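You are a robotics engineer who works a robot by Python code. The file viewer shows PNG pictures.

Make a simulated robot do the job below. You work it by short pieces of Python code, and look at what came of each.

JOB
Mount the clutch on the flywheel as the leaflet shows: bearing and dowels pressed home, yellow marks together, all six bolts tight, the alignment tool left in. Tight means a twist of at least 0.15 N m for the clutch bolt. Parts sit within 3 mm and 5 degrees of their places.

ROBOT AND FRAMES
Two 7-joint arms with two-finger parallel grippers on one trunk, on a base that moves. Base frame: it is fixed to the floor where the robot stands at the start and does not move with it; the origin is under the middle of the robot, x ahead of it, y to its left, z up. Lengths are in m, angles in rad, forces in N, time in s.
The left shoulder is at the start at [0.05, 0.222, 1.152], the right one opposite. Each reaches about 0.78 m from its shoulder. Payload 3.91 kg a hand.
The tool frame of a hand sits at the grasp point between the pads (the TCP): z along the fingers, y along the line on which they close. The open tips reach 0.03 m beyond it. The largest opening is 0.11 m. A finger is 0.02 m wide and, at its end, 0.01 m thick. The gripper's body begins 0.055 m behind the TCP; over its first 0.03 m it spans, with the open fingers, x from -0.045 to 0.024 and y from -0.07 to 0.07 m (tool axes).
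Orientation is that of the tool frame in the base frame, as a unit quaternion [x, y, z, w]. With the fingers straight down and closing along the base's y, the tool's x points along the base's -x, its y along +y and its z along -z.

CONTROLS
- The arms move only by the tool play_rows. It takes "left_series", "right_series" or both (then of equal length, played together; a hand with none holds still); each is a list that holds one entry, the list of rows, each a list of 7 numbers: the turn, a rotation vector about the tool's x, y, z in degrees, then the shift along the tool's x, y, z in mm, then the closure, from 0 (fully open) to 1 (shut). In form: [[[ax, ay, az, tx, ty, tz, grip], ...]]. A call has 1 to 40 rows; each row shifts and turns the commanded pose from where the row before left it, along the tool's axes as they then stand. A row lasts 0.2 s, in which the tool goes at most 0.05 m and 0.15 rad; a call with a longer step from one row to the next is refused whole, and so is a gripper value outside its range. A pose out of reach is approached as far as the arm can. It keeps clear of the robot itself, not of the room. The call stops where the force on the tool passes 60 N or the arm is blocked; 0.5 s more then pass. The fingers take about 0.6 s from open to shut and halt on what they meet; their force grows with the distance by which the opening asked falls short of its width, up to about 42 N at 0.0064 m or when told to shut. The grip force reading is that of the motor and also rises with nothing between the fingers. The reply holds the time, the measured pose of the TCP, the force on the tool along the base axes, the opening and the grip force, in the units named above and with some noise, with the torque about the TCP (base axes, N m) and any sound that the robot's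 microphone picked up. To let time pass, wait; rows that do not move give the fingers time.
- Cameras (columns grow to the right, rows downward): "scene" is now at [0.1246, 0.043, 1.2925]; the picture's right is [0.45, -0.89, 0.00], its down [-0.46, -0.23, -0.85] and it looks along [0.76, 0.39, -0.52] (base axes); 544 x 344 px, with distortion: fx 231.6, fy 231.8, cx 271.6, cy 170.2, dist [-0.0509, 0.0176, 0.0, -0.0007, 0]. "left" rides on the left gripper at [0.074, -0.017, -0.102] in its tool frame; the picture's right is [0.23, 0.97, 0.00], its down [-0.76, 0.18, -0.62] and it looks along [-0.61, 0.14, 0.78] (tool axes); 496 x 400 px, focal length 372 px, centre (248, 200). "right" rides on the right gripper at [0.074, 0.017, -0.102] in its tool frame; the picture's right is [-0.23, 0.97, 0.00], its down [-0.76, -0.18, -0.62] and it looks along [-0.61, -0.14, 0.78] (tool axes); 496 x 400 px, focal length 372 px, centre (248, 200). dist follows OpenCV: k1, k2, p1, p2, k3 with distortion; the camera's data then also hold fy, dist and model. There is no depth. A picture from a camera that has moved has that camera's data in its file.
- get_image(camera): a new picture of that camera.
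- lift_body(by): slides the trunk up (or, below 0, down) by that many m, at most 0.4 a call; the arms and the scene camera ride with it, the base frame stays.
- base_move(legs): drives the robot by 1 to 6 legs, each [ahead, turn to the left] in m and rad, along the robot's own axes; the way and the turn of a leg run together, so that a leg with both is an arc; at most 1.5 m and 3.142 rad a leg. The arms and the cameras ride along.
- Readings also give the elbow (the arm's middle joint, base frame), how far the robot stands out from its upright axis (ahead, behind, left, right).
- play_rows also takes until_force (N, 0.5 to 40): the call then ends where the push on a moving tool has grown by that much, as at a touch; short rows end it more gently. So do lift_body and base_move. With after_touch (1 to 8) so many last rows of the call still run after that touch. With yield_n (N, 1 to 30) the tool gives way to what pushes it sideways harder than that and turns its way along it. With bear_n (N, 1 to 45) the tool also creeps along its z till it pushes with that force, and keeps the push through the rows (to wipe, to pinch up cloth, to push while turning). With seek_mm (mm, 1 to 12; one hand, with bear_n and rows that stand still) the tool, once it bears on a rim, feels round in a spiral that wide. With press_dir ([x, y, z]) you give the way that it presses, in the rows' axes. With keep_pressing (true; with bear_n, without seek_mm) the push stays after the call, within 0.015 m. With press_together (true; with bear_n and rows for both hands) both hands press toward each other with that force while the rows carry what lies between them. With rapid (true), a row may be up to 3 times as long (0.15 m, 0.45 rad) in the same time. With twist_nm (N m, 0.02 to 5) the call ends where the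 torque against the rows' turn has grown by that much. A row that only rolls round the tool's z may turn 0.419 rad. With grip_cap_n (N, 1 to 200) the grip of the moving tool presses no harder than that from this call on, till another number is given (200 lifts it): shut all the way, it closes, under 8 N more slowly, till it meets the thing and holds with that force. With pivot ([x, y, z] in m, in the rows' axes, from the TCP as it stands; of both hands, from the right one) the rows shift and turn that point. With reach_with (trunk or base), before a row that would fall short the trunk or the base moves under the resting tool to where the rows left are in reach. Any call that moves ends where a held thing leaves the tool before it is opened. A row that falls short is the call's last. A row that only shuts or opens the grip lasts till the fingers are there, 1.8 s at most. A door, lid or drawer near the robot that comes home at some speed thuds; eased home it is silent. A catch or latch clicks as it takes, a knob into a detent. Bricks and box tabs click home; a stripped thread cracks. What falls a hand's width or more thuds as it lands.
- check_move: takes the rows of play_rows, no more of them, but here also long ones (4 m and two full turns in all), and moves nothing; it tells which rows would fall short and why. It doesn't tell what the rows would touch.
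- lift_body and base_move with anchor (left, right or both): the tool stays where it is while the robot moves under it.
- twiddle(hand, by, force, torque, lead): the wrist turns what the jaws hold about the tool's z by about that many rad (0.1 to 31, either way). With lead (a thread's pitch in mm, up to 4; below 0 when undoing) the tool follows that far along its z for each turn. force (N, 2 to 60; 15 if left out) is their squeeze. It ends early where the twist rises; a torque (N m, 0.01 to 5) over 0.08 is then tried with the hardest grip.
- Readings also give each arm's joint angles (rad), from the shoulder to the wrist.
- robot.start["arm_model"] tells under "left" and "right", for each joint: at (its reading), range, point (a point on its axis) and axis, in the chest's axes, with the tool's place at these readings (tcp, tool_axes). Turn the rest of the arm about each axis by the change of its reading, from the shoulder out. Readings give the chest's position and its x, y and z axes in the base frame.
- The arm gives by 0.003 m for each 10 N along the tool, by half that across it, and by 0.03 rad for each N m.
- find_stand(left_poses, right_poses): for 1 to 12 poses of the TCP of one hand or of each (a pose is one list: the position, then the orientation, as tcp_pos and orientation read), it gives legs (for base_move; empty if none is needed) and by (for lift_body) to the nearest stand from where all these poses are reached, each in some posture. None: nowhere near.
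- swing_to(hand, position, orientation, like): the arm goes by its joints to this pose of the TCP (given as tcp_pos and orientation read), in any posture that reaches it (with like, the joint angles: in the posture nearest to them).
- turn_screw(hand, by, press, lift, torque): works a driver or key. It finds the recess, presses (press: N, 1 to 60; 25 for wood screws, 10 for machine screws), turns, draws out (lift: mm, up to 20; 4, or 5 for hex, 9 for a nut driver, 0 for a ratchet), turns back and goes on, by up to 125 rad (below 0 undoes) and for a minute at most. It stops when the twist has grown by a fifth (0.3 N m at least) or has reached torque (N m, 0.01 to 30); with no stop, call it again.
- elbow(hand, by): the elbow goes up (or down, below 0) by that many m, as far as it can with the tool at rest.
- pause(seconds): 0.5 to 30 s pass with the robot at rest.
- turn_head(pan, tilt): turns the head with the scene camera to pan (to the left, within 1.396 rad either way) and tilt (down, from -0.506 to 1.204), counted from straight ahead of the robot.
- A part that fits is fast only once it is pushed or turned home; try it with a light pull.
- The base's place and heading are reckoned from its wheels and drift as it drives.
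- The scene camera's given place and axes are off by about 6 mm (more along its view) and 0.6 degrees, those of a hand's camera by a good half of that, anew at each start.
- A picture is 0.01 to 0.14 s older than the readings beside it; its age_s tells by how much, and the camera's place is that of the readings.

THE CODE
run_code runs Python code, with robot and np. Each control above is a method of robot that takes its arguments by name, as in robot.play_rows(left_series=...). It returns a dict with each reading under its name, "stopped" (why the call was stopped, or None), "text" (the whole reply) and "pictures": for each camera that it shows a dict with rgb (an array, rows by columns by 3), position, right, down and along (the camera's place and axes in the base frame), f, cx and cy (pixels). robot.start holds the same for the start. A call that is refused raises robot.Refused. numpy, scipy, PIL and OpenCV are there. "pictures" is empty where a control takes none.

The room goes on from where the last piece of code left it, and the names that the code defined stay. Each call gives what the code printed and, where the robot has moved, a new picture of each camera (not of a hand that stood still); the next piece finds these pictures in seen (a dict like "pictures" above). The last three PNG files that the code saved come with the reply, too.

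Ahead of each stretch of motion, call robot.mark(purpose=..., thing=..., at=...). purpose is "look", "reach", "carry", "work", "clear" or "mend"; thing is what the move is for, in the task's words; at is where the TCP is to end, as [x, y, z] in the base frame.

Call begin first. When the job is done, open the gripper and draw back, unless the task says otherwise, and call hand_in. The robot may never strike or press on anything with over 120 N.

Request:
begin()

```text
The code runs in /workdir/runs/start0.
clock: 0.0
left_tcp_pos: [0.405, 0.4072, 1.1013]
left_orientation: [0.0, 1.0, 0.0, 0.0]
left_ft_force: [-0.2, -1.0, 0.2]
left_torque: [0.01, 0.0, -0.01]
left_gripper_width: 0.1101
left_grasp_force: 0.1
left_joint angles: [-0.342, 2.136, 0.374, 1.665, 2.096, -1.501, 0.279]
left_elbow: [0.1213, 0.4702, 1.3029]
right_tcp_pos: [0.3407, 0.0072, 1.0869]
right_orientation: [-0.001, 1.0, 0.0, 0.0]
right_ft_force: [0.0, -0.6, -0.5]
right_torque: [-0.01, -0.03, -0.03]
right_gripper_width: 0.1099
right_grasp_force: 0.0
right_joint angles: [1.714, 0.232, -1.302, 1.824, -1.354, 1.822, -1.503]
right_elbow: [0.3419, -0.2754, 1.1989]
trunk travel left (down, up): [-0.394, 0.088]
robot x, y, heading: [0.0002, 0.0034, 0.002]
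stands out: [0.45, 0.293, 0.539, 0.328]
chest position: [-0.0013, 0.0, 1.1522]
chest axes: [[1.0, 0.0, 0.0], [0.0, 1.0, 0.0], [0.0, 0.0, 1.0]]
head pan, tilt: [0.469, 0.546]
at 0 s; pictures: scene, right, left
```

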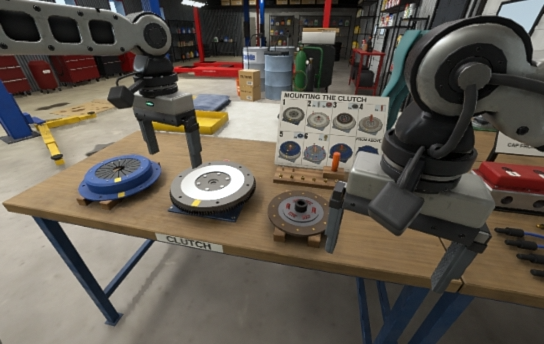

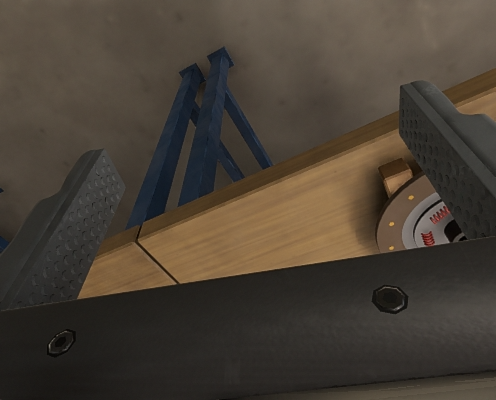

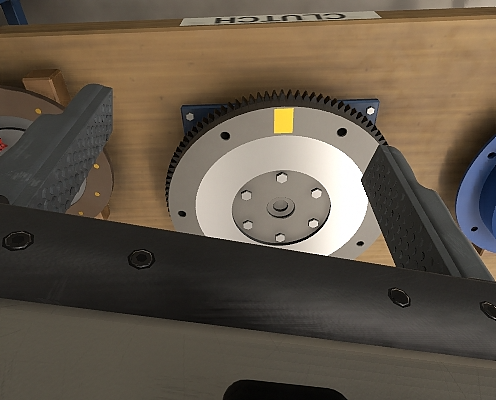

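```python
from PIL import Image
import json
print(robot.start.keys())
print(robot.start['text'])
for k,v in robot.start['pictures'].items():
    print(k,{a:b for a,b in v.items() if a!='rgb'})
def save(pic,name,box=None,s=4):
    im=Image.fromarray(pic['rgb'] if isinstance(pic,dict) else pic)
    if box: im=im.crop(box)
    im=im.resize((int(im.width*s),int(im.height*s)),Image.LANCZOS); im.save(name)
p=robot.start['pictures']['scene']
save(p,'a.png',(260,80,410,250),7)
save(p,'b.png',None,3)
print(robot.start['arm_model'])
```

```text
dict_keys(['stopped', 'text', 'clock', 'left_tcp_pos', 'left_orientation', 'left_ft_force', 'left_torque', 'left_gripper_width', 'left_grasp_force', 'left_joint angles', 'left_elbow', 'right_tcp_pos', 'right_orientation', 'right_ft_force', 'right_torque', 'right_gripper_width', 'right_grasp_force', 'right_joint angles', 'right_elbow', 'trunk travel left (down, up)', 'robot x, y, heading', 'stands out', 'chest position', 'chest axes', 'head pan, tilt', 'pictures', 'arm_model'])
clock: 0.0
left_tcp_pos: [0.405, 0.4072, 1.1013]
left_orientation: [0.0, 1.0, 0.0, 0.0]
left_ft_force: [-0.2, -1.0, 0.2]
left_torque: [0.01, 0.0, -0.01]
left_gripper_width: 0.1101
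left_grasp_force: 0.1
left_joint angles: [-0.342, 2.136, 0.374, 1.665, 2.096, -1.501, 0.279]
left_elbow: [0.1213, 0.4702, 1.3029]
right_tcp_pos: [0.3407, 0.0072, 1.0869]
right_orientation: [-0.001, 1.0, 0.0, 0.0]
right_ft_force: [0.0, -0.6, -0.5]
right_torque: [-0.01, -0.03, -0.03]
right_gripper_width: 0.1099
right_grasp_force: 0.0
right_joint angles: [1.714, 0.232, -1.302, 1.824, -1.354, 1.822, -1.503]
right_elbow: [0.3419, -0.2754, 1.1989]
trunk travel left (down, up): [-0.394, 0.088]
robot x, y, heading: [0.0002, 0.0034, 0.002]
stands out: [0.45, 0.293, 0.539, 0.328]
chest position: [-0.0013, 0.0, 1.1522]
chest axes: [[1.0, 0.0, 0.0], [0.0, 1.0, 0.0], [0.0, 0.0, 1.0]]
head pan, tilt: [0.469, 0.546]
scene {'position': array([0.1246, 0.043 , 1.2925]), 'right': array([ 0.4527, -0.8917,  0.    ]), 'down': array([-0.4627, -0.2349, -0.8548]), 'along': array([ 0.7622,  0.387 , -0.5189]), 'f': 231.6, 'cx': 271.6, 'cy': 170.2, 'fy': 231.8, 'dist': array([-0.0509,  0.0176,  0.    , -0.0007,  0.    ]), 'model': 'radial', 'age_s': 0.031}
right {'position': array([0.2665, 0.023 , 1.1885]), 'right': array([0.2288, 0.9735, 0.0017]), 'down': array([ 0.7611, -0.1801,  0.6231]), 'along': array([ 0.6069, -0.1413, -0.7822]), 'f': 371.5, 'cx': 248.0, 'cy': 200.0, 'age_s': 0.04}
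left {'position': array([0.3317, 0.3901, 1.2027]), 'right': array([-2.259e-01,  9.742e-01,  5.000e-04]), 'down': array([0.762 , 0.1764, 0.6232]), 'along': array([ 0.607 ,  0.1411, -0.7821]), 'f': 371.5, 'cx': 248.0, 'cy': 200.0, 'age_s': 0.017}
{'left': {'at': [-0.34243, 2.13593, 0.37402, 1.66557, 2.09579, -1.50098, 0.2789], 'range': [[-1.15192, 2.96706], [-0.40143, 2.56563], [-2.56563, 2.56563], [0.03491, 2.51327], [-2.86234, 2.86234], [-2.00713, 2.00713], [-3.00197, 3.00197]], 'point': [[0.05, 0.1578, 0.0], [0.05, 0.2222, 0.0], [0.0661, 0.2976, 0.045], [0.1231, 0.4697, 0.1497], [0.2169, 0.4608, 0.1533], [0.4048, 0.407, 0.1396], [0.4048, 0.407, 0.0846]], 'axis': [[0.0, -1.0, 0.0], [0.9419, 0.0, -0.3358], [-0.1798, -0.8445, -0.5044], [0.0802, 0.4985, -0.8632], [-0.959, 0.2747, 0.0696], [-0.2754, -0.9613, -0.0001], [-0.0002, -0.0001, 1.0]], 'slides': [False, False, False, False, False, False, False], 'tcp': [0.4048, 0.407, -0.0504], 'tool_axes': [[-1.0, 0.0, -0.0002], [0.0, 1.0, 0.0001], [0.0002, 0.0001, -1.0]]}, 'right': {'at': [1.71426, 0.23195, -1.30219, 1.82404, -1.35438, 1.82195, -1.5029], 'range': [[-1.15192, 2.96706], [-0.40143, 2.56563], [-2.56563, 2.56563], [0.03491, 2.51327], [-2.86234, 2.86234], [-2.00713, 2.00713], [-3.00197, 3.00197]], 'point': [[0.05, -0.1578, 0.0], [0.05, -0.2222, 0.0], [0.136, -0.2428, 0.0124], [0.3403, -0.2719, 0.0473], [0.3538, -0.1826, 0.0745], [0.3409, 0.0066, 0.1235], [0.341, 0.0067, 0.0685]], 'axis': [[0.0, -1.0, 0.0], [0.143, 0.0, -0.9897], [0.9632, -0.2299, 0.1392], [-0.1982, -0.2582, 0.9455], [-0.0656, 0.966, 0.2501], [-0.9977, -0.0676, -0.0006], [0.0005, 0.0016, -1.0]], 'slides': [False, False, False, False, False, False, False], 'tcp': [0.341, 0.0069, -0.0665], 'tool_axes': [[-1.0, 0.0002, -0.0005], [0.0002, 1.0, 0.0016], [0.0005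, 0.0016, -1.0]]}}
at 0 s; pictures: a.png, b.png
```

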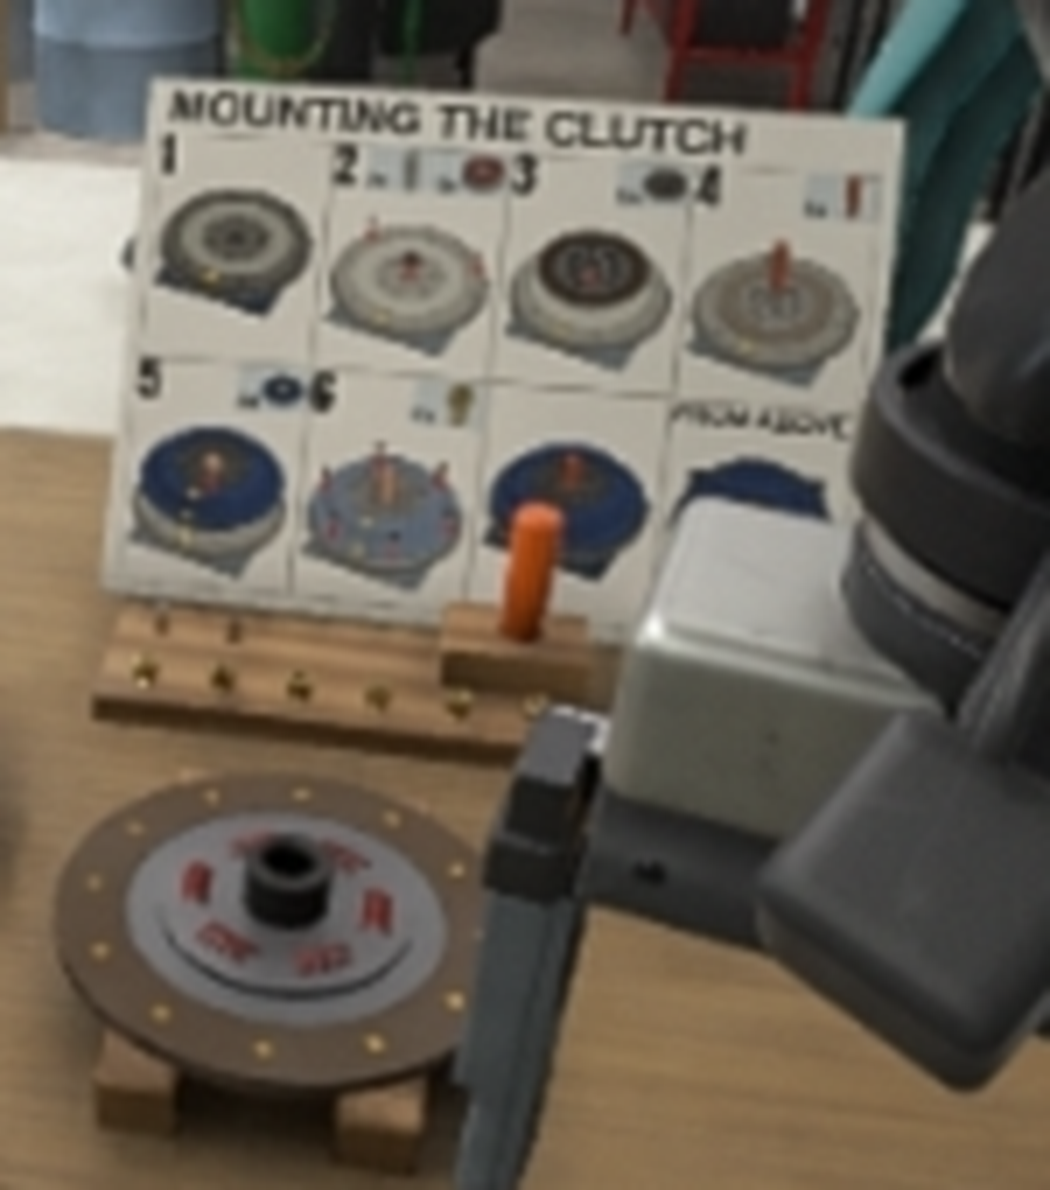

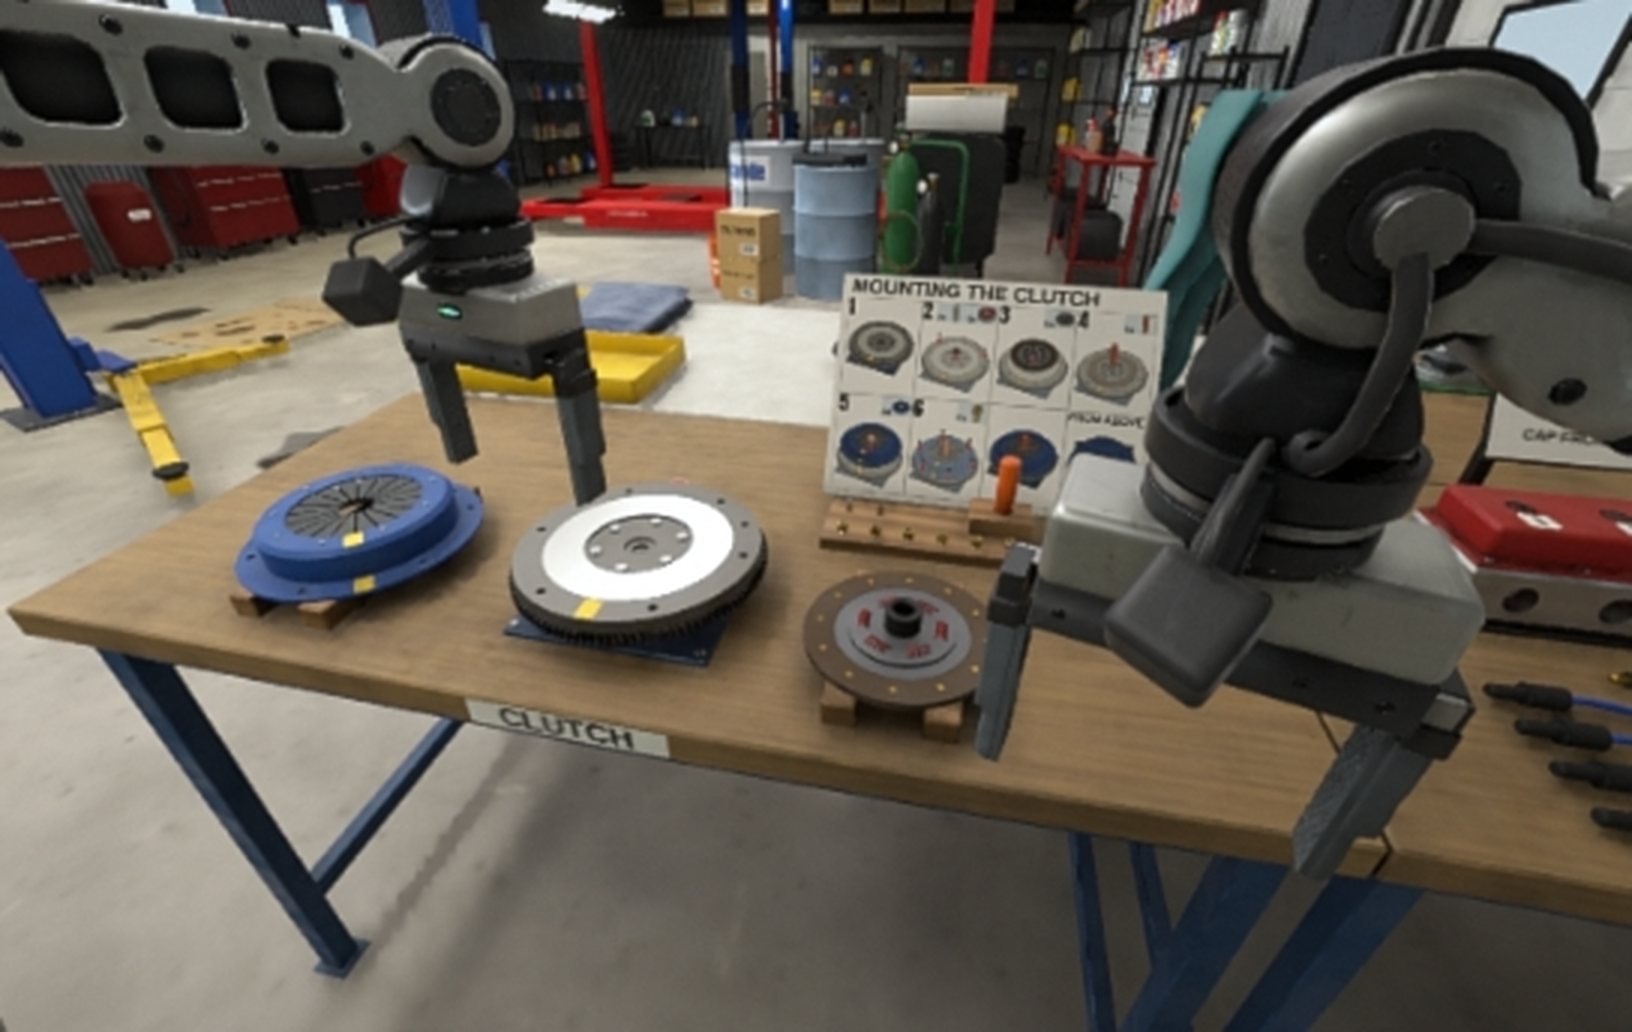

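```python
import cv2
from scipy.spatial.transform import Rotation as Rot
np.set_printoptions(precision=4,suppress=True,linewidth=150)
def ray(p,u,v):
    if 'dist' in p:
        K=np.array([[p['f'],0,p['cx']],[0,p['fy'],p['cy']],[0,0,1]])
        x,y=cv2.undistortPoints(np.array([[[u,v]]],float),K,np.array(p['dist']))[0,0]
    else:
        x,y=(u-p['cx'])/p['f'],(v-p['cy'])/p['f']
    d=x*np.array(p['right'])+y*np.array(p['down'])+np.array(p['along'])
    return np.array(p['position']),d/np.linalg.norm(d)
def proj(p,X):
    X=np.atleast_2d(X)-p['position']
    c=np.stack([X@p['right'],X@p['down'],X@p['along']],1)
    if 'dist' in p:
        K=np.array([[p['f'],0,p['cx']],[0,p['fy'],p['cy']],[0,0,1]])
        return cv2.projectPoints(c,np.zeros(3),np.zeros(3),K,np.array(p['dist']))[0][:,0].squeeze()
    return np.stack([p['cx']+p['f']*c[:,0]/c[:,2],p['cy']+p['f']*c[:,1]/c[:,2]],1).squeeze()
def onz(p,u,v,z):
    o,d=ray(p,u,v); return o+d*(z-o[2])/d[2]
def tri(obs):
    A=np.zeros((3,3));b=np.zeros(3);R=[]
    for p,u,v in obs:
        o,d=ray(p,u,v);M=np.eye(3)-np.outer(d,d);A+=M;b+=M@o;R.append((o,M))
    X=np.linalg.solve(A,b)
    return X,[round(float(np.linalg.norm(M@(X-o)))*1000,2) for o,M in R]
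def avg(cam,n=8):
    ps=[robot.get_image(camera=cam) for i in range(n)]
    pp=[q['pictures'][cam] for q in ps]
    p=dict(pp[-1]); p['rgb']=np.clip(np.mean([q['rgb'].astype(float) for q in pp],0)+.5,0,255).astype(np.uint8)
    for k in ('position','right','down','along'): p[k]=np.mean([q[k] for q in pp],0)
    p['reads']=[{k:v for k,v in q.items() if k!='pictures'} for q in ps]
    return p
from PIL import ImageDraw
def zoom(pic,name,box,s=6,step=10,marks=None,gamma=1.0):
    a=pic['rgb'] if isinstance(pic,dict) else pic
    if gamma!=1: a=(255*(a/255.)**gamma).astype(np.uint8)
    box=tuple(int(b) for b in box)
    im=Image.fromarray(a).crop(box); im=im.resize((im.width*s,im.height*s),Image.BICUBIC)
    d=ImageDraw.Draw(im)
    for u in range((box[0]//step+1)*step,box[2],step):
        x=(u-box[0]+.5)*s; d.line([(x,0),(x,8)],fill=(0,255,0)); d.text((x+2,8),str(u),fill=(0,255,0))
    for v in range((box[1]//step+1)*step,box[3],step):
        y=(v-box[1]+.5)*s; d.line([(0,y),(8,y)],fill=(0,255,0)); d.text((10,y-5),str(v),fill=(0,255,0))
    if marks is not None:
        for u,v in np.atleast_2d(marks):
            x=(u-box[0]+.5)*s;y=(v-box[1]+.5)*s; d.ellipse([x-1.5,y-1.5,x+1.5,y+1.5],fill=(255,0,255))
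    im.save(name)
r=robot.get_image(camera='scene'); print(r['text'])
S0=avg('scene');L0=avg('left');R0=avg('right')
print(L0['reads'][-1])
zoom(S0,'a.png',(160,145,270,230),10)
zoom(L0,'b.png',(155,80,400,270),5)
zoom(S0,'c.png',(265,85,400,200),9)
```

```text
taken
{'stopped': None, 'text': 'taken', 'taken': ''}
at 0 s; pictures: a.png, b.png, c.png
```

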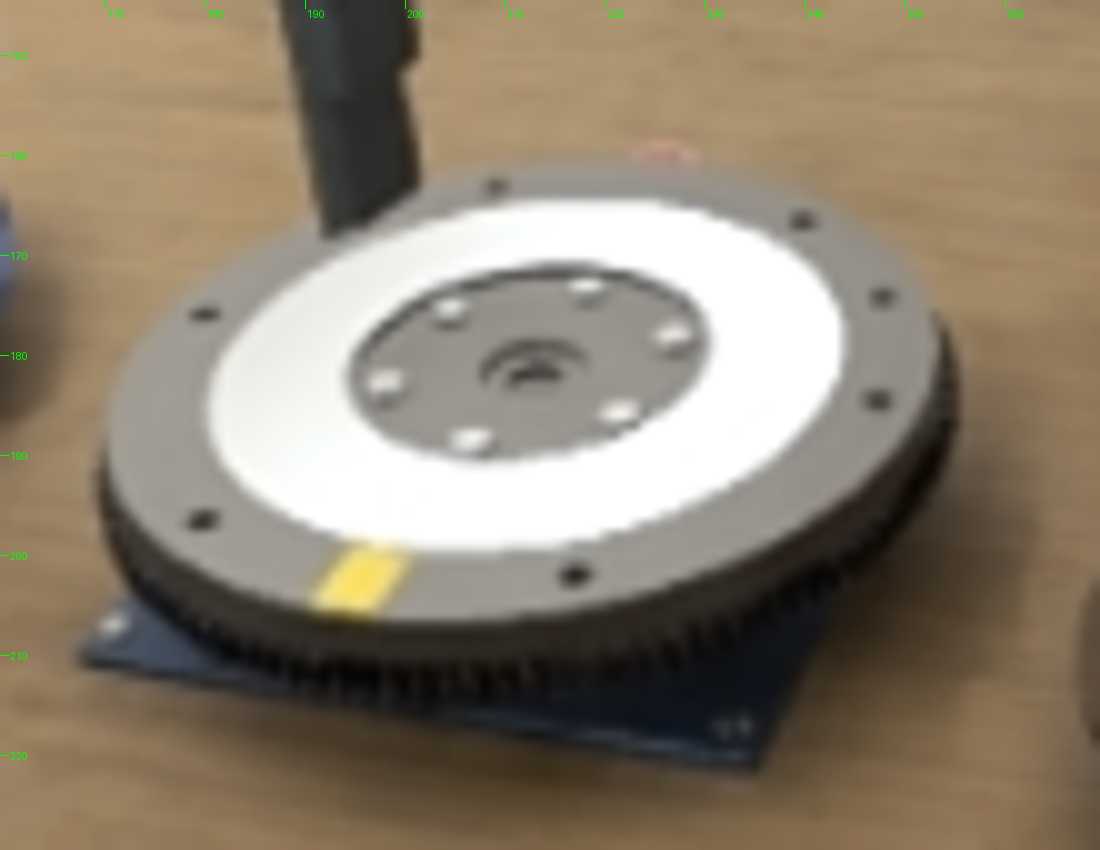

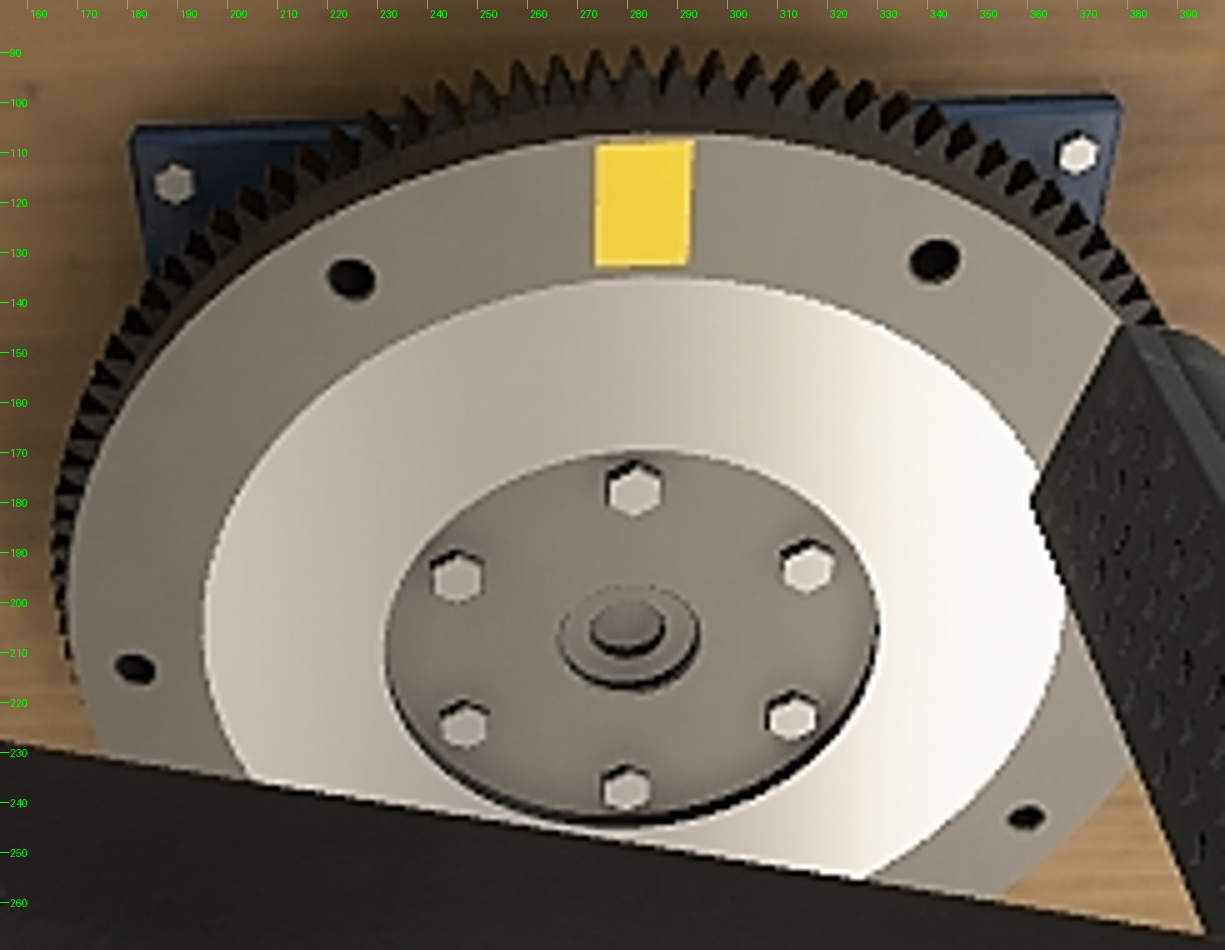

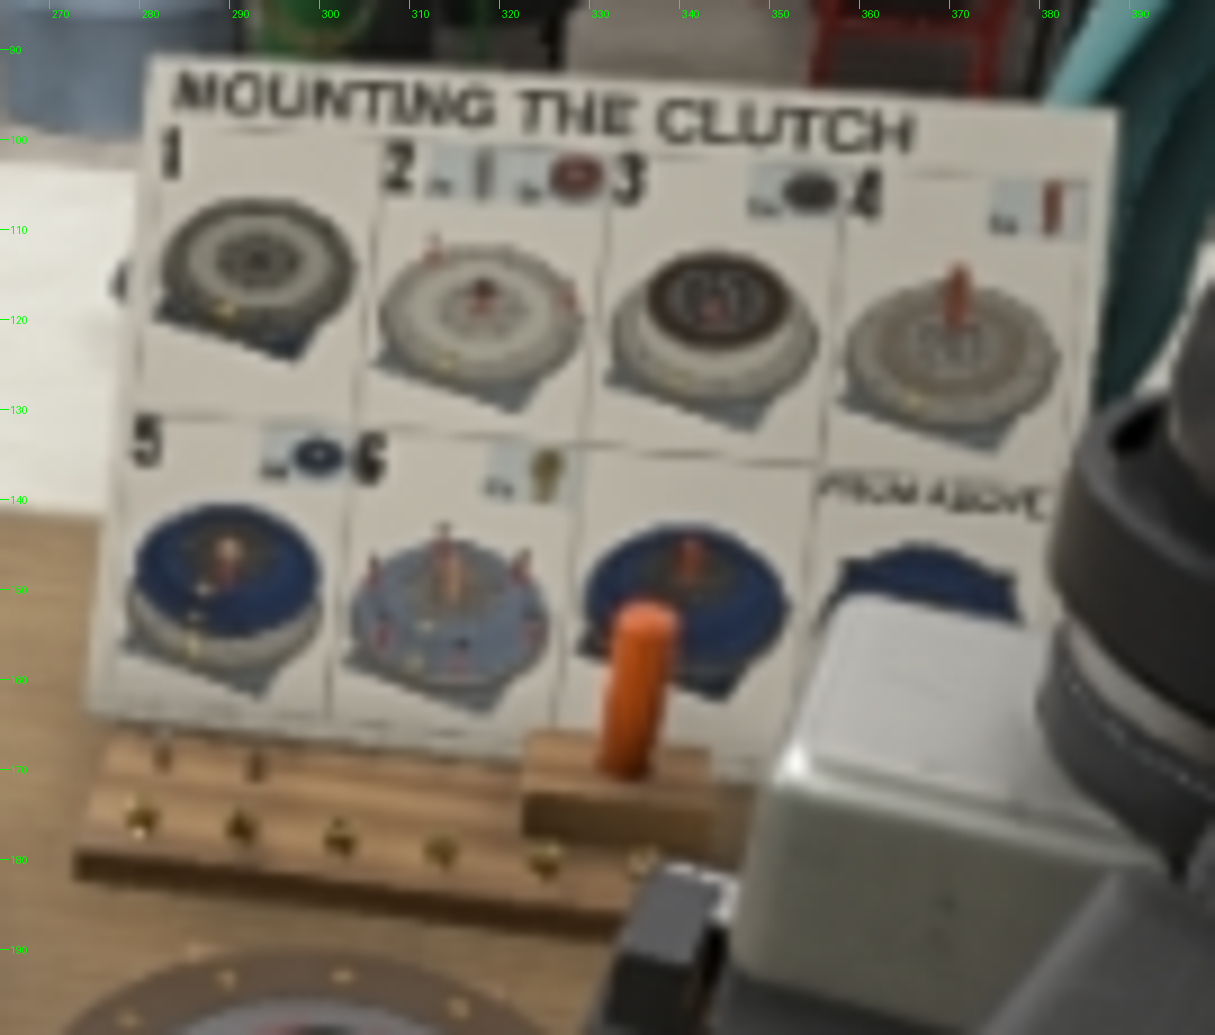

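```python
for n,a,b in [('FR',(216.9,201.8),(224.9,135.3)),('FL',(179.7,196.4),(341.5,131.6)),('R',(247.2,184.4),(181.5,213.2)),('yel',(195.6,202.3),(283,120.5)),('plateFR',(235,220),(181,106)),('plateFL',(167.5,209.5),(378,100)),('bolt',(170.7,206.9),(370,110.5))]:
    print(n,tri([(S0,*a),(L0,*b)]))
```

```text
FR (array([0.5068, 0.4082, 0.8824]), [0.48, 0.48])
FL (array([0.4751, 0.5157, 0.8858]), [1.55, 1.55])
R (array([0.6174, 0.3785, 0.8815]), [0.52, 0.52])
yel (array([0.4777, 0.4586, 0.8835]), [1.37, 1.37])
plateFR (array([0.5135, 0.3583, 0.8285]), [0.7, 0.7])
plateFL (array([0.455 , 0.5594, 0.8346]), [2.03, 2.03])
bolt (array([0.4652, 0.5543, 0.8397]), [2.8, 2.8])
at 0 s; pictures: none, as the robot has not moved
```

```python
zf=0.883
H=[(179.7,196.4),(216.9,201.8),(247.2,184.4),(247.7,174.1),(239.7,166.4),(209.0,163.1),(179.9,175.8)]
P=np.array([onz(S0,*h,zf) for h in H]);c=P[[0,1,2,4,5,6]].mean(0);print(c)
for p in P: print(p,np.linalg.norm(p-c),np.degrees(np.arctan2(*(p-c)[1::-1])))
print()
for h in [(224.9,135.3),(341.5,131.6),(181.5,213.2),(359.7,242.9),(283,120.5)]:
    p=onz(L0,*h,zf);print(p,np.linalg.norm(p-c),np.degrees(np.arctan2(*(p-c)[1::-1])))
zt=0.825
for n,uv,z in [('corner',(3,203),zt),('edge',(460,280),zt),('backcorner',(137,131),zt),('bearing',(226,160),zt+.01),('dowel1',(282.5,169),zt+.02),('dowel2',(293,170),zt+.02),('bolt1',(280,175.5),zt+.02),('bolt6',(335.5,180.5),zt+.02),('tool',(334,170),zt+.04),('disc',(300.5,209),zt+.04),('cover',(119,169),zt+.065),('leafL',(274,164),zt),('leafR',(348,172),zt)]:
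    print(n,onz(S0,*uv,z))
zoom(S0,'a.png',(70,145,170,215),11)
zoom(S0,'b.png',(260,160,360,255),11)
save(L0,'c.png',None,3)
```

```text
[0.5869 0.4896 0.883 ]
[0.4758 0.5192 0.883 ] 0.11502332123545979 165.0748522070448
[0.5056 0.4076 0.883 ] 0.11546344300692163 -134.74985631103348
[0.6164 0.3774 0.883 ] 0.11597692011881192 -75.28087330735207
[0.668  0.4078 0.883 ] 0.11517431187354905 -45.256657687885614
[0.6984 0.4597 0.883 ] 0.11537038356928946 -15.028833425670742
[0.668  0.5717 0.883 ] 0.11531856503231457 45.35817078185827
[0.5574 0.602  0.883 ] 0.11621637134621483 104.70077976783129

[0.507 0.408 0.883] 0.11427127086940506 -134.39957474938308
[0.4778 0.5162 0.883 ] 0.1123175703966862 166.28956592591942
[0.6154 0.3787 0.883 ] 0.11448537554907058 -75.59310212391159
[0.6141 0.5947 0.883 ] 0.10853095583929206 75.52475990358838
[0.4793 0.4582 0.883 ] 0.11210911933191875 -163.74949291515102
corner [0.234  1.0759 0.825 ]
edge [ 0.5816 -0.196   0.825 ]
backcorner [0.8466 1.2415 0.825 ]
bearing [0.7837 0.588  0.835 ]
dowel1 [0.8082 0.3442 0.845 ]
dowel2 [0.8194 0.3062 0.845 ]
bolt1 [0.7629 0.3333 0.845 ]
bolt6 [0.8211 0.1469 0.845 ]
tool [0.8548 0.1634 0.865 ]
disc [0.603  0.1953 0.865 ]
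cover [0.4853 0.8149 0.89  ]
leafL [0.859  0.4049 0.825 ]
leafR [0.933  0.1224 0.825 ]
at 0 s; pictures: a.png, b.png, c.png
```

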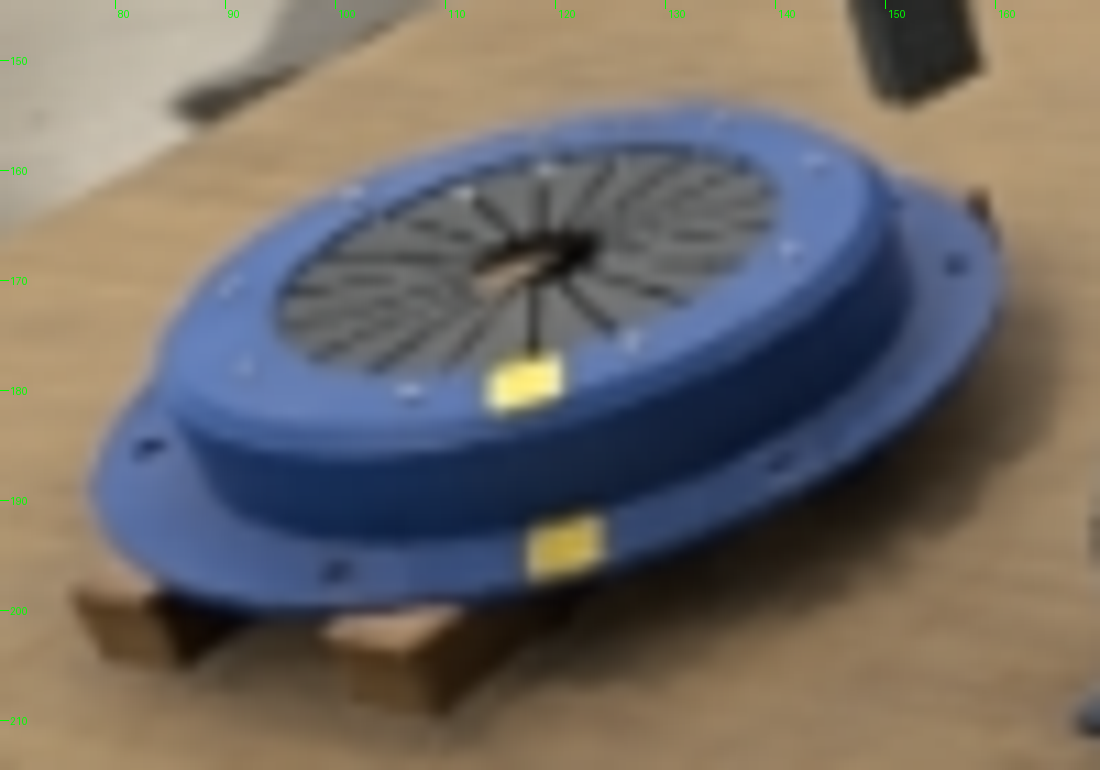

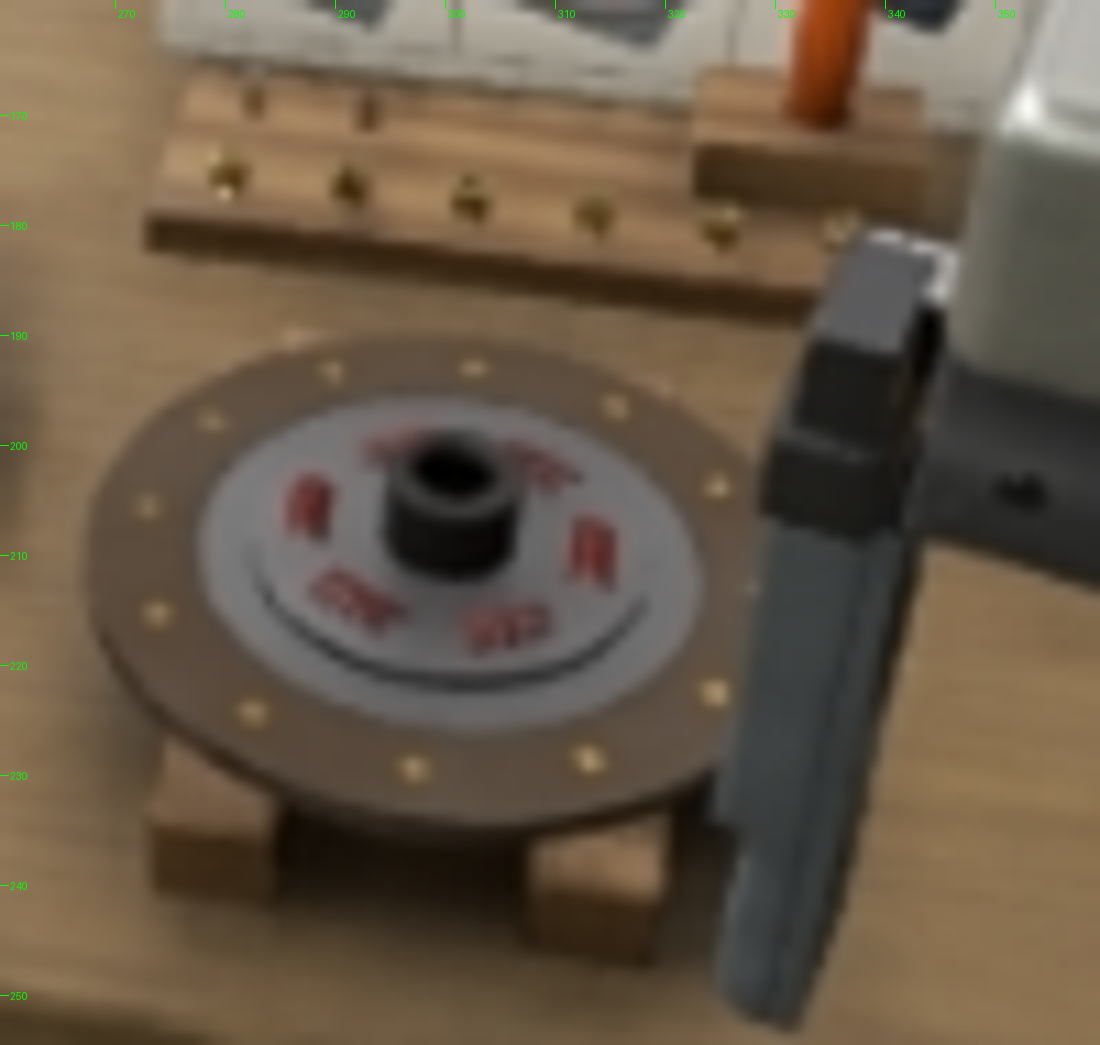

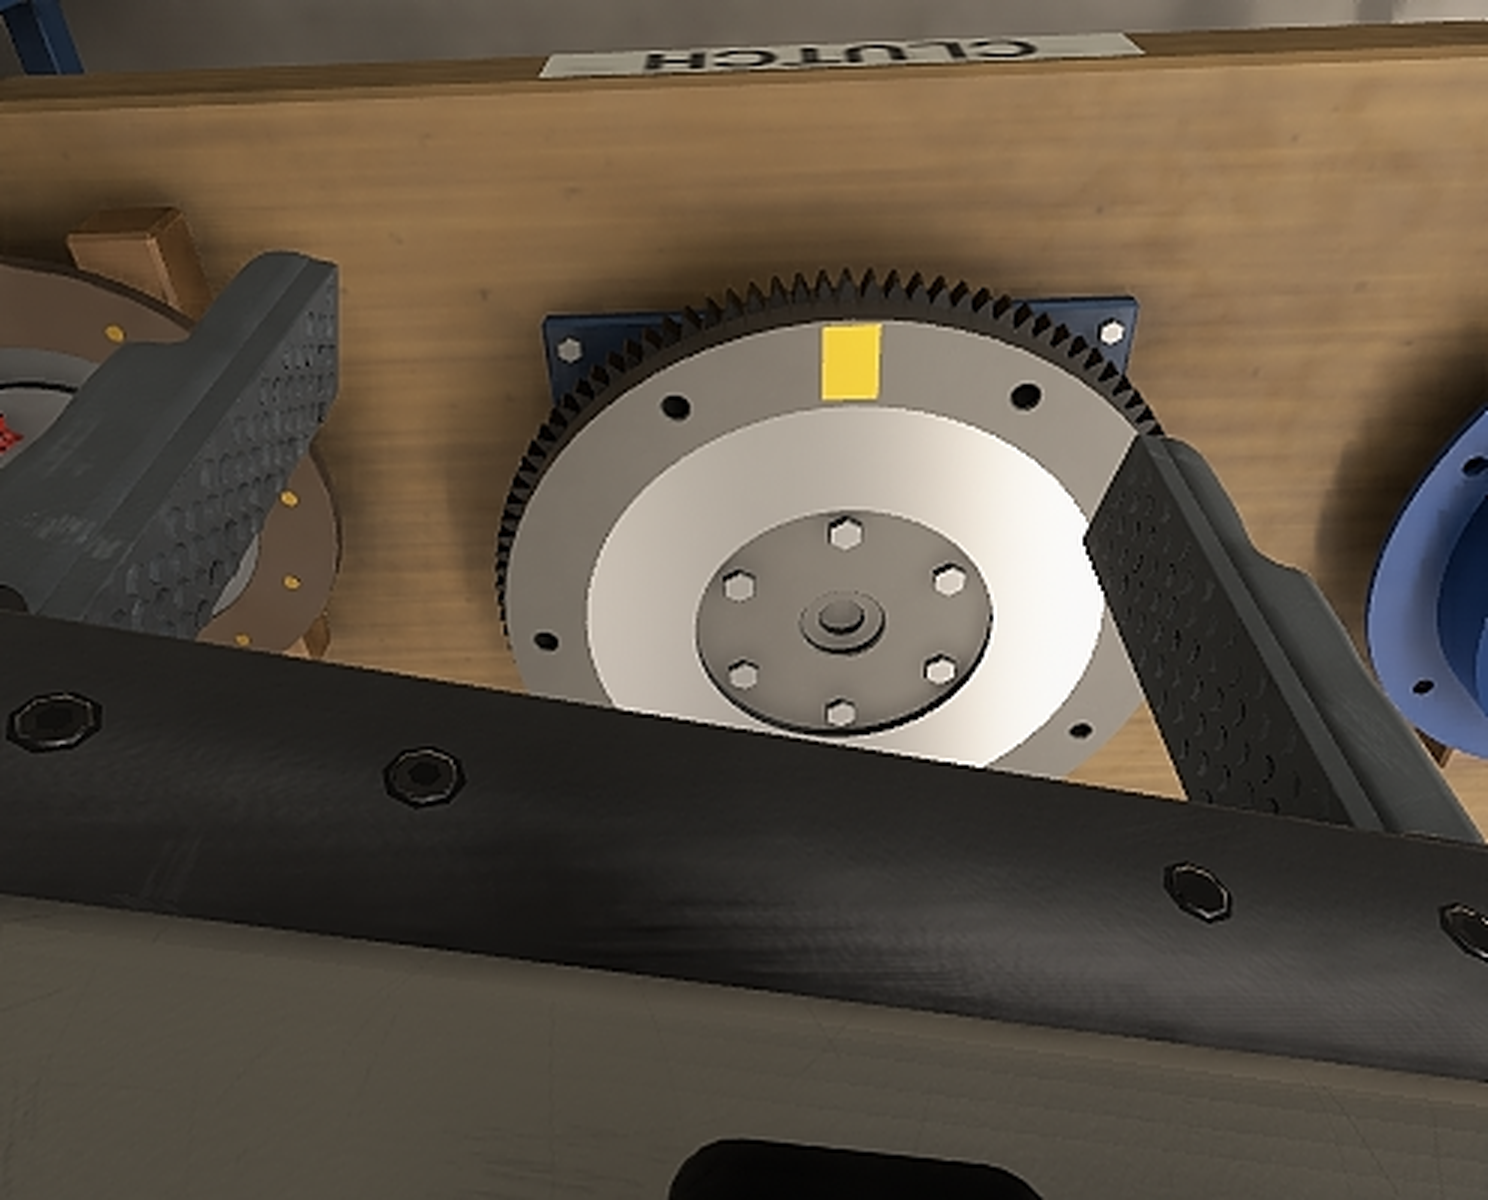

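```python
th=np.radians(15.2);A=np.array([np.cos(th),np.sin(th),0]);B=np.array([-np.sin(th),np.cos(th),0]);C0=np.array([0.587,0.4896,0])
def bench(a,b,z): return C0+a*A+b*B+np.array([0,0,z])
def Rdown(yaw): # yaw: direction (deg) of the tool's -x
    return Rot.from_euler('z',yaw,degrees=True)*Rot.from_quat([0,1,0,0])
q=list(Rdown(15.2).as_quat())
r=robot.find_stand(left_poses=[list(bench(.216,.043,.86))+q,list(bench(0,0,.9))+q],right_poses=[list(bench(*x))+q for x in [(.173,-.385,.93),(.175,-.2,.87),(.0575,.1,.91),(.1,.0575,.91),(-.1,-.0575,.91),(-.06,-.288,.89)]])
print(r['text'])
robot.mark(purpose='look',thing='room for the base at the bench',at=[0.3407,0.0072,1.0869])
r=robot.turn_head(pan=0.0,tilt=0.98);print(r['text'])
S1=avg('scene',4);save(S1,'a.png',None,3);print({k:v for k,v in S1.items() if k not in('rgb','reads')})
```

```text
legs: None
by: None
clock: 1.3
left_tcp_pos: [0.405, 0.4072, 1.1014]
left_orientation: [0.0, 1.0, 0.0, 0.0]
left_ft_force: [0.1, -0.2, 0.2]
left_torque: [-0.02, 0.02, -0.01]
left_gripper_width: 0.1101
left_grasp_force: 0.0
left_joint angles: [-0.342, 2.136, 0.374, 1.665, 2.096, -1.501, 0.279]
left_elbow: [0.1213, 0.4702, 1.3029]
right_tcp_pos: [0.3407, 0.0072, 1.0869]
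right_orientation: [-0.001, 1.0, 0.0, 0.0]
right_ft_force: [-0.1, -0.3, -0.6]
right_torque: [0.03, 0.01, 0.01]
right_gripper_width: 0.1099
right_grasp_force: 0.1
right_joint angles: [1.714, 0.232, -1.302, 1.824, -1.354, 1.822, -1.503]
right_elbow: [0.3419, -0.2754, 1.1989]
trunk travel left (down, up): [-0.394, 0.088]
robot x, y, heading: [0.0002, 0.0034, 0.002]
stands out: [0.45, 0.293, 0.539, 0.328]
chest position: [-0.0013, 0.0, 1.1522]
chest axes: [[1.0, 0.0, 0.0], [0.0, 1.0, 0.0], [0.0, 0.0, 1.0]]
head pan, tilt: [0.0, 0.981]
{'position': array([0.1141, 0.    , 1.2552]), 'right': array([-0.0004, -1.    ,  0.    ]), 'down': array([-0.8309,  0.0003, -0.5564]), 'along': array([ 0.5564, -0.0002, -0.8309]), 'f': 231.6, 'cx': 271.6, 'cy': 170.2, 'fy': 231.8, 'dist': array([-0.0509,  0.0176,  0.    , -0.0007,  0.    ]), 'model': 'radial', 'age_s': 0.038}
at 1 s; pictures: scene, a.png
```

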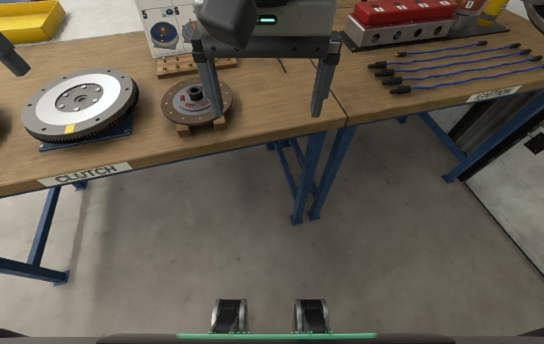

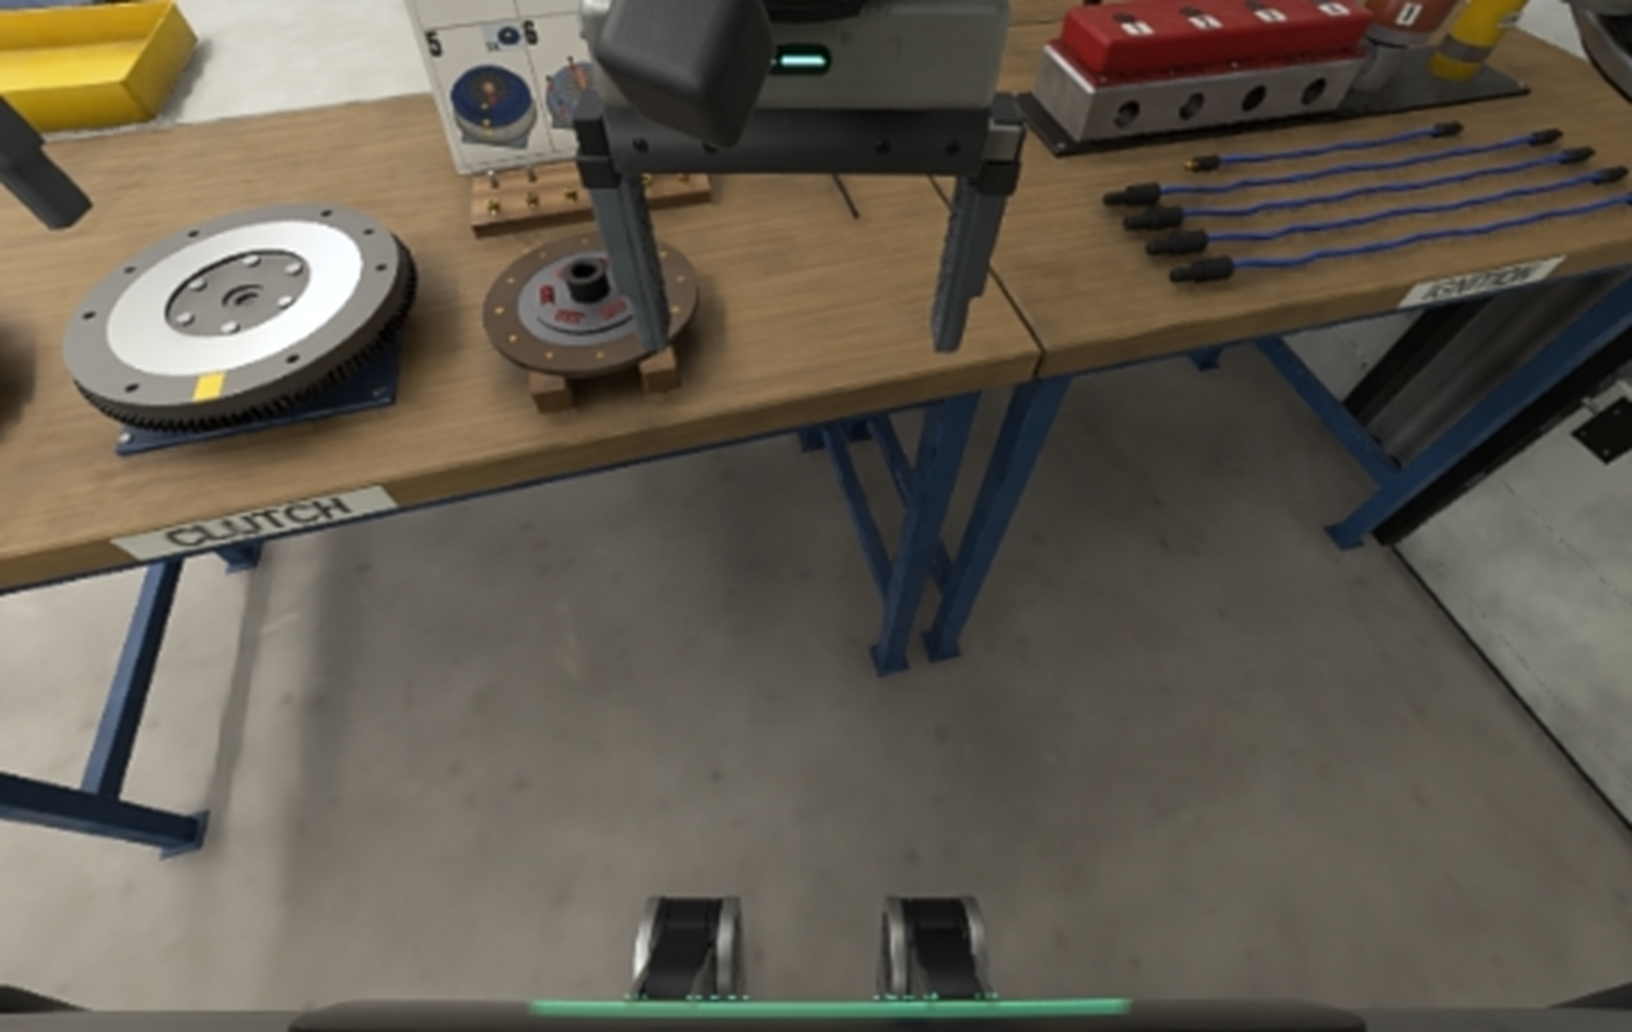

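```python
from scipy.optimize import least_squares
AM=robot.start['arm_model']
def fk(h,q,allpts=False):
    m=AM[h];R=np.eye(3);t=np.zeros(3);pts=[]
    for i in range(7):
        p=np.array(m['point'][i]);ax=np.array(m['axis'][i]);ax=ax/np.linalg.norm(ax)
        pts.append(R@p+t)
        Ri=cv2.Rodrigues(ax*(q[i]-m['at'][i]))[0]
        t=R@(p-Ri@p)+t;R=R@Ri
    P=R@np.array(m['tcp'])+t;Rt=R@np.array(m['tool_axes']).T
    return (P,Rt,pts) if allpts else (P,Rt)
for q4 in [0.035,0.2,0.3,0.5,0.7,0.9,1.2,2.0,2.5]:
    q=list(AM['right']['at']);q[3]=q4;P,R,pts=fk('right',q,True);print(q4,np.linalg.norm(pts[5]-pts[1]))
q=list(Rdown(15.2).as_quat())
Rp=[list(bench(*x))+q for x in [(.173,-.385,.93),(.175,-.2,.87),(.0575,.1,.91),(.1,.0575,.91),(-.1,-.0575,.91),(-.06,-.288,.89)]]
print(robot.find_stand(right_poses=Rp)['text'])
print(robot.find_stand(left_poses=[list(bench(.216,.043,.86))+q,list(bench(0,0,.9))+q])['text'])
print(robot.find_stand(right_poses=Rp[:2])['text'])
for n,a,b in [('FR',(216.9,201.8),(97.3,119.2)),('FL',(179.7,196.4),(44,129))]:
    print(n,onz(S1,*b,zf))
for uv in [(285,72),(278,58),(347,118),(40,180)]:
    p=onz(S1,*uv,zt);print(p,(p-C0)@A,(p-C0)@B)
for uv in [(297,220),(61,279),(80,186),(270,147)]:
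    p=onz(S1,*uv,0);print(p,(p-C0)@A,(p-C0)@B)
zoom(S1,'a.png',(130,0,310,110),8)
zoom(S1,'b.png',(180,280,360,344),8,gamma=.7)
```

```text
0.035 0.5862843438368508
0.2 0.5867354719499466
0.3 0.5850660051442124
0.5 0.5773490040953192
0.7 0.5638649627275479
0.9 0.5447487305092654
1.2 0.5059472217852817
2.0 0.35012461395014915
2.5 0.2227439711140947
legs: [[0.0, 1.03], [0.4373, 0.0], [0.0, -0.506]]
by: 0.0
legs: [[0.0, 0.644], [0.375, 0.0], [0.0, -0.644]]
by: -0.1
legs: [[0.0, 0.785], [0.4243, 0.0], [0.0, -0.524]]
by: -0.1
FR [0.5067 0.4067 0.883 ]
FL [0.4765 0.5185 0.883 ]
[ 0.7753 -0.0427  0.825 ] 0.0421899463490914 -0.563041327234896
[ 0.856  -0.0219  0.825 ] 0.12545272366511426 -0.5641543597704479
[ 0.5689 -0.2006  0.825 ] -0.19841142642261161 -0.6613570175832444
[0.3759 0.5196 0.825 ] -0.19582009870827902 0.08432578508869568
[ 0.6122 -0.1455 -0.    ] -0.1422043027768131 -0.6194480007827264
[0.2887 1.0716 0.    ] -0.13522054452671967 0.6398522271531664
[0.8335 1.2252 0.    ] 0.43077776960854336 0.6452765463472092
[1.1498 0.0108 0.    ] 0.41754676230492815 -0.6095938981634617
at 1 s; pictures: scene, a.png, b.png
```

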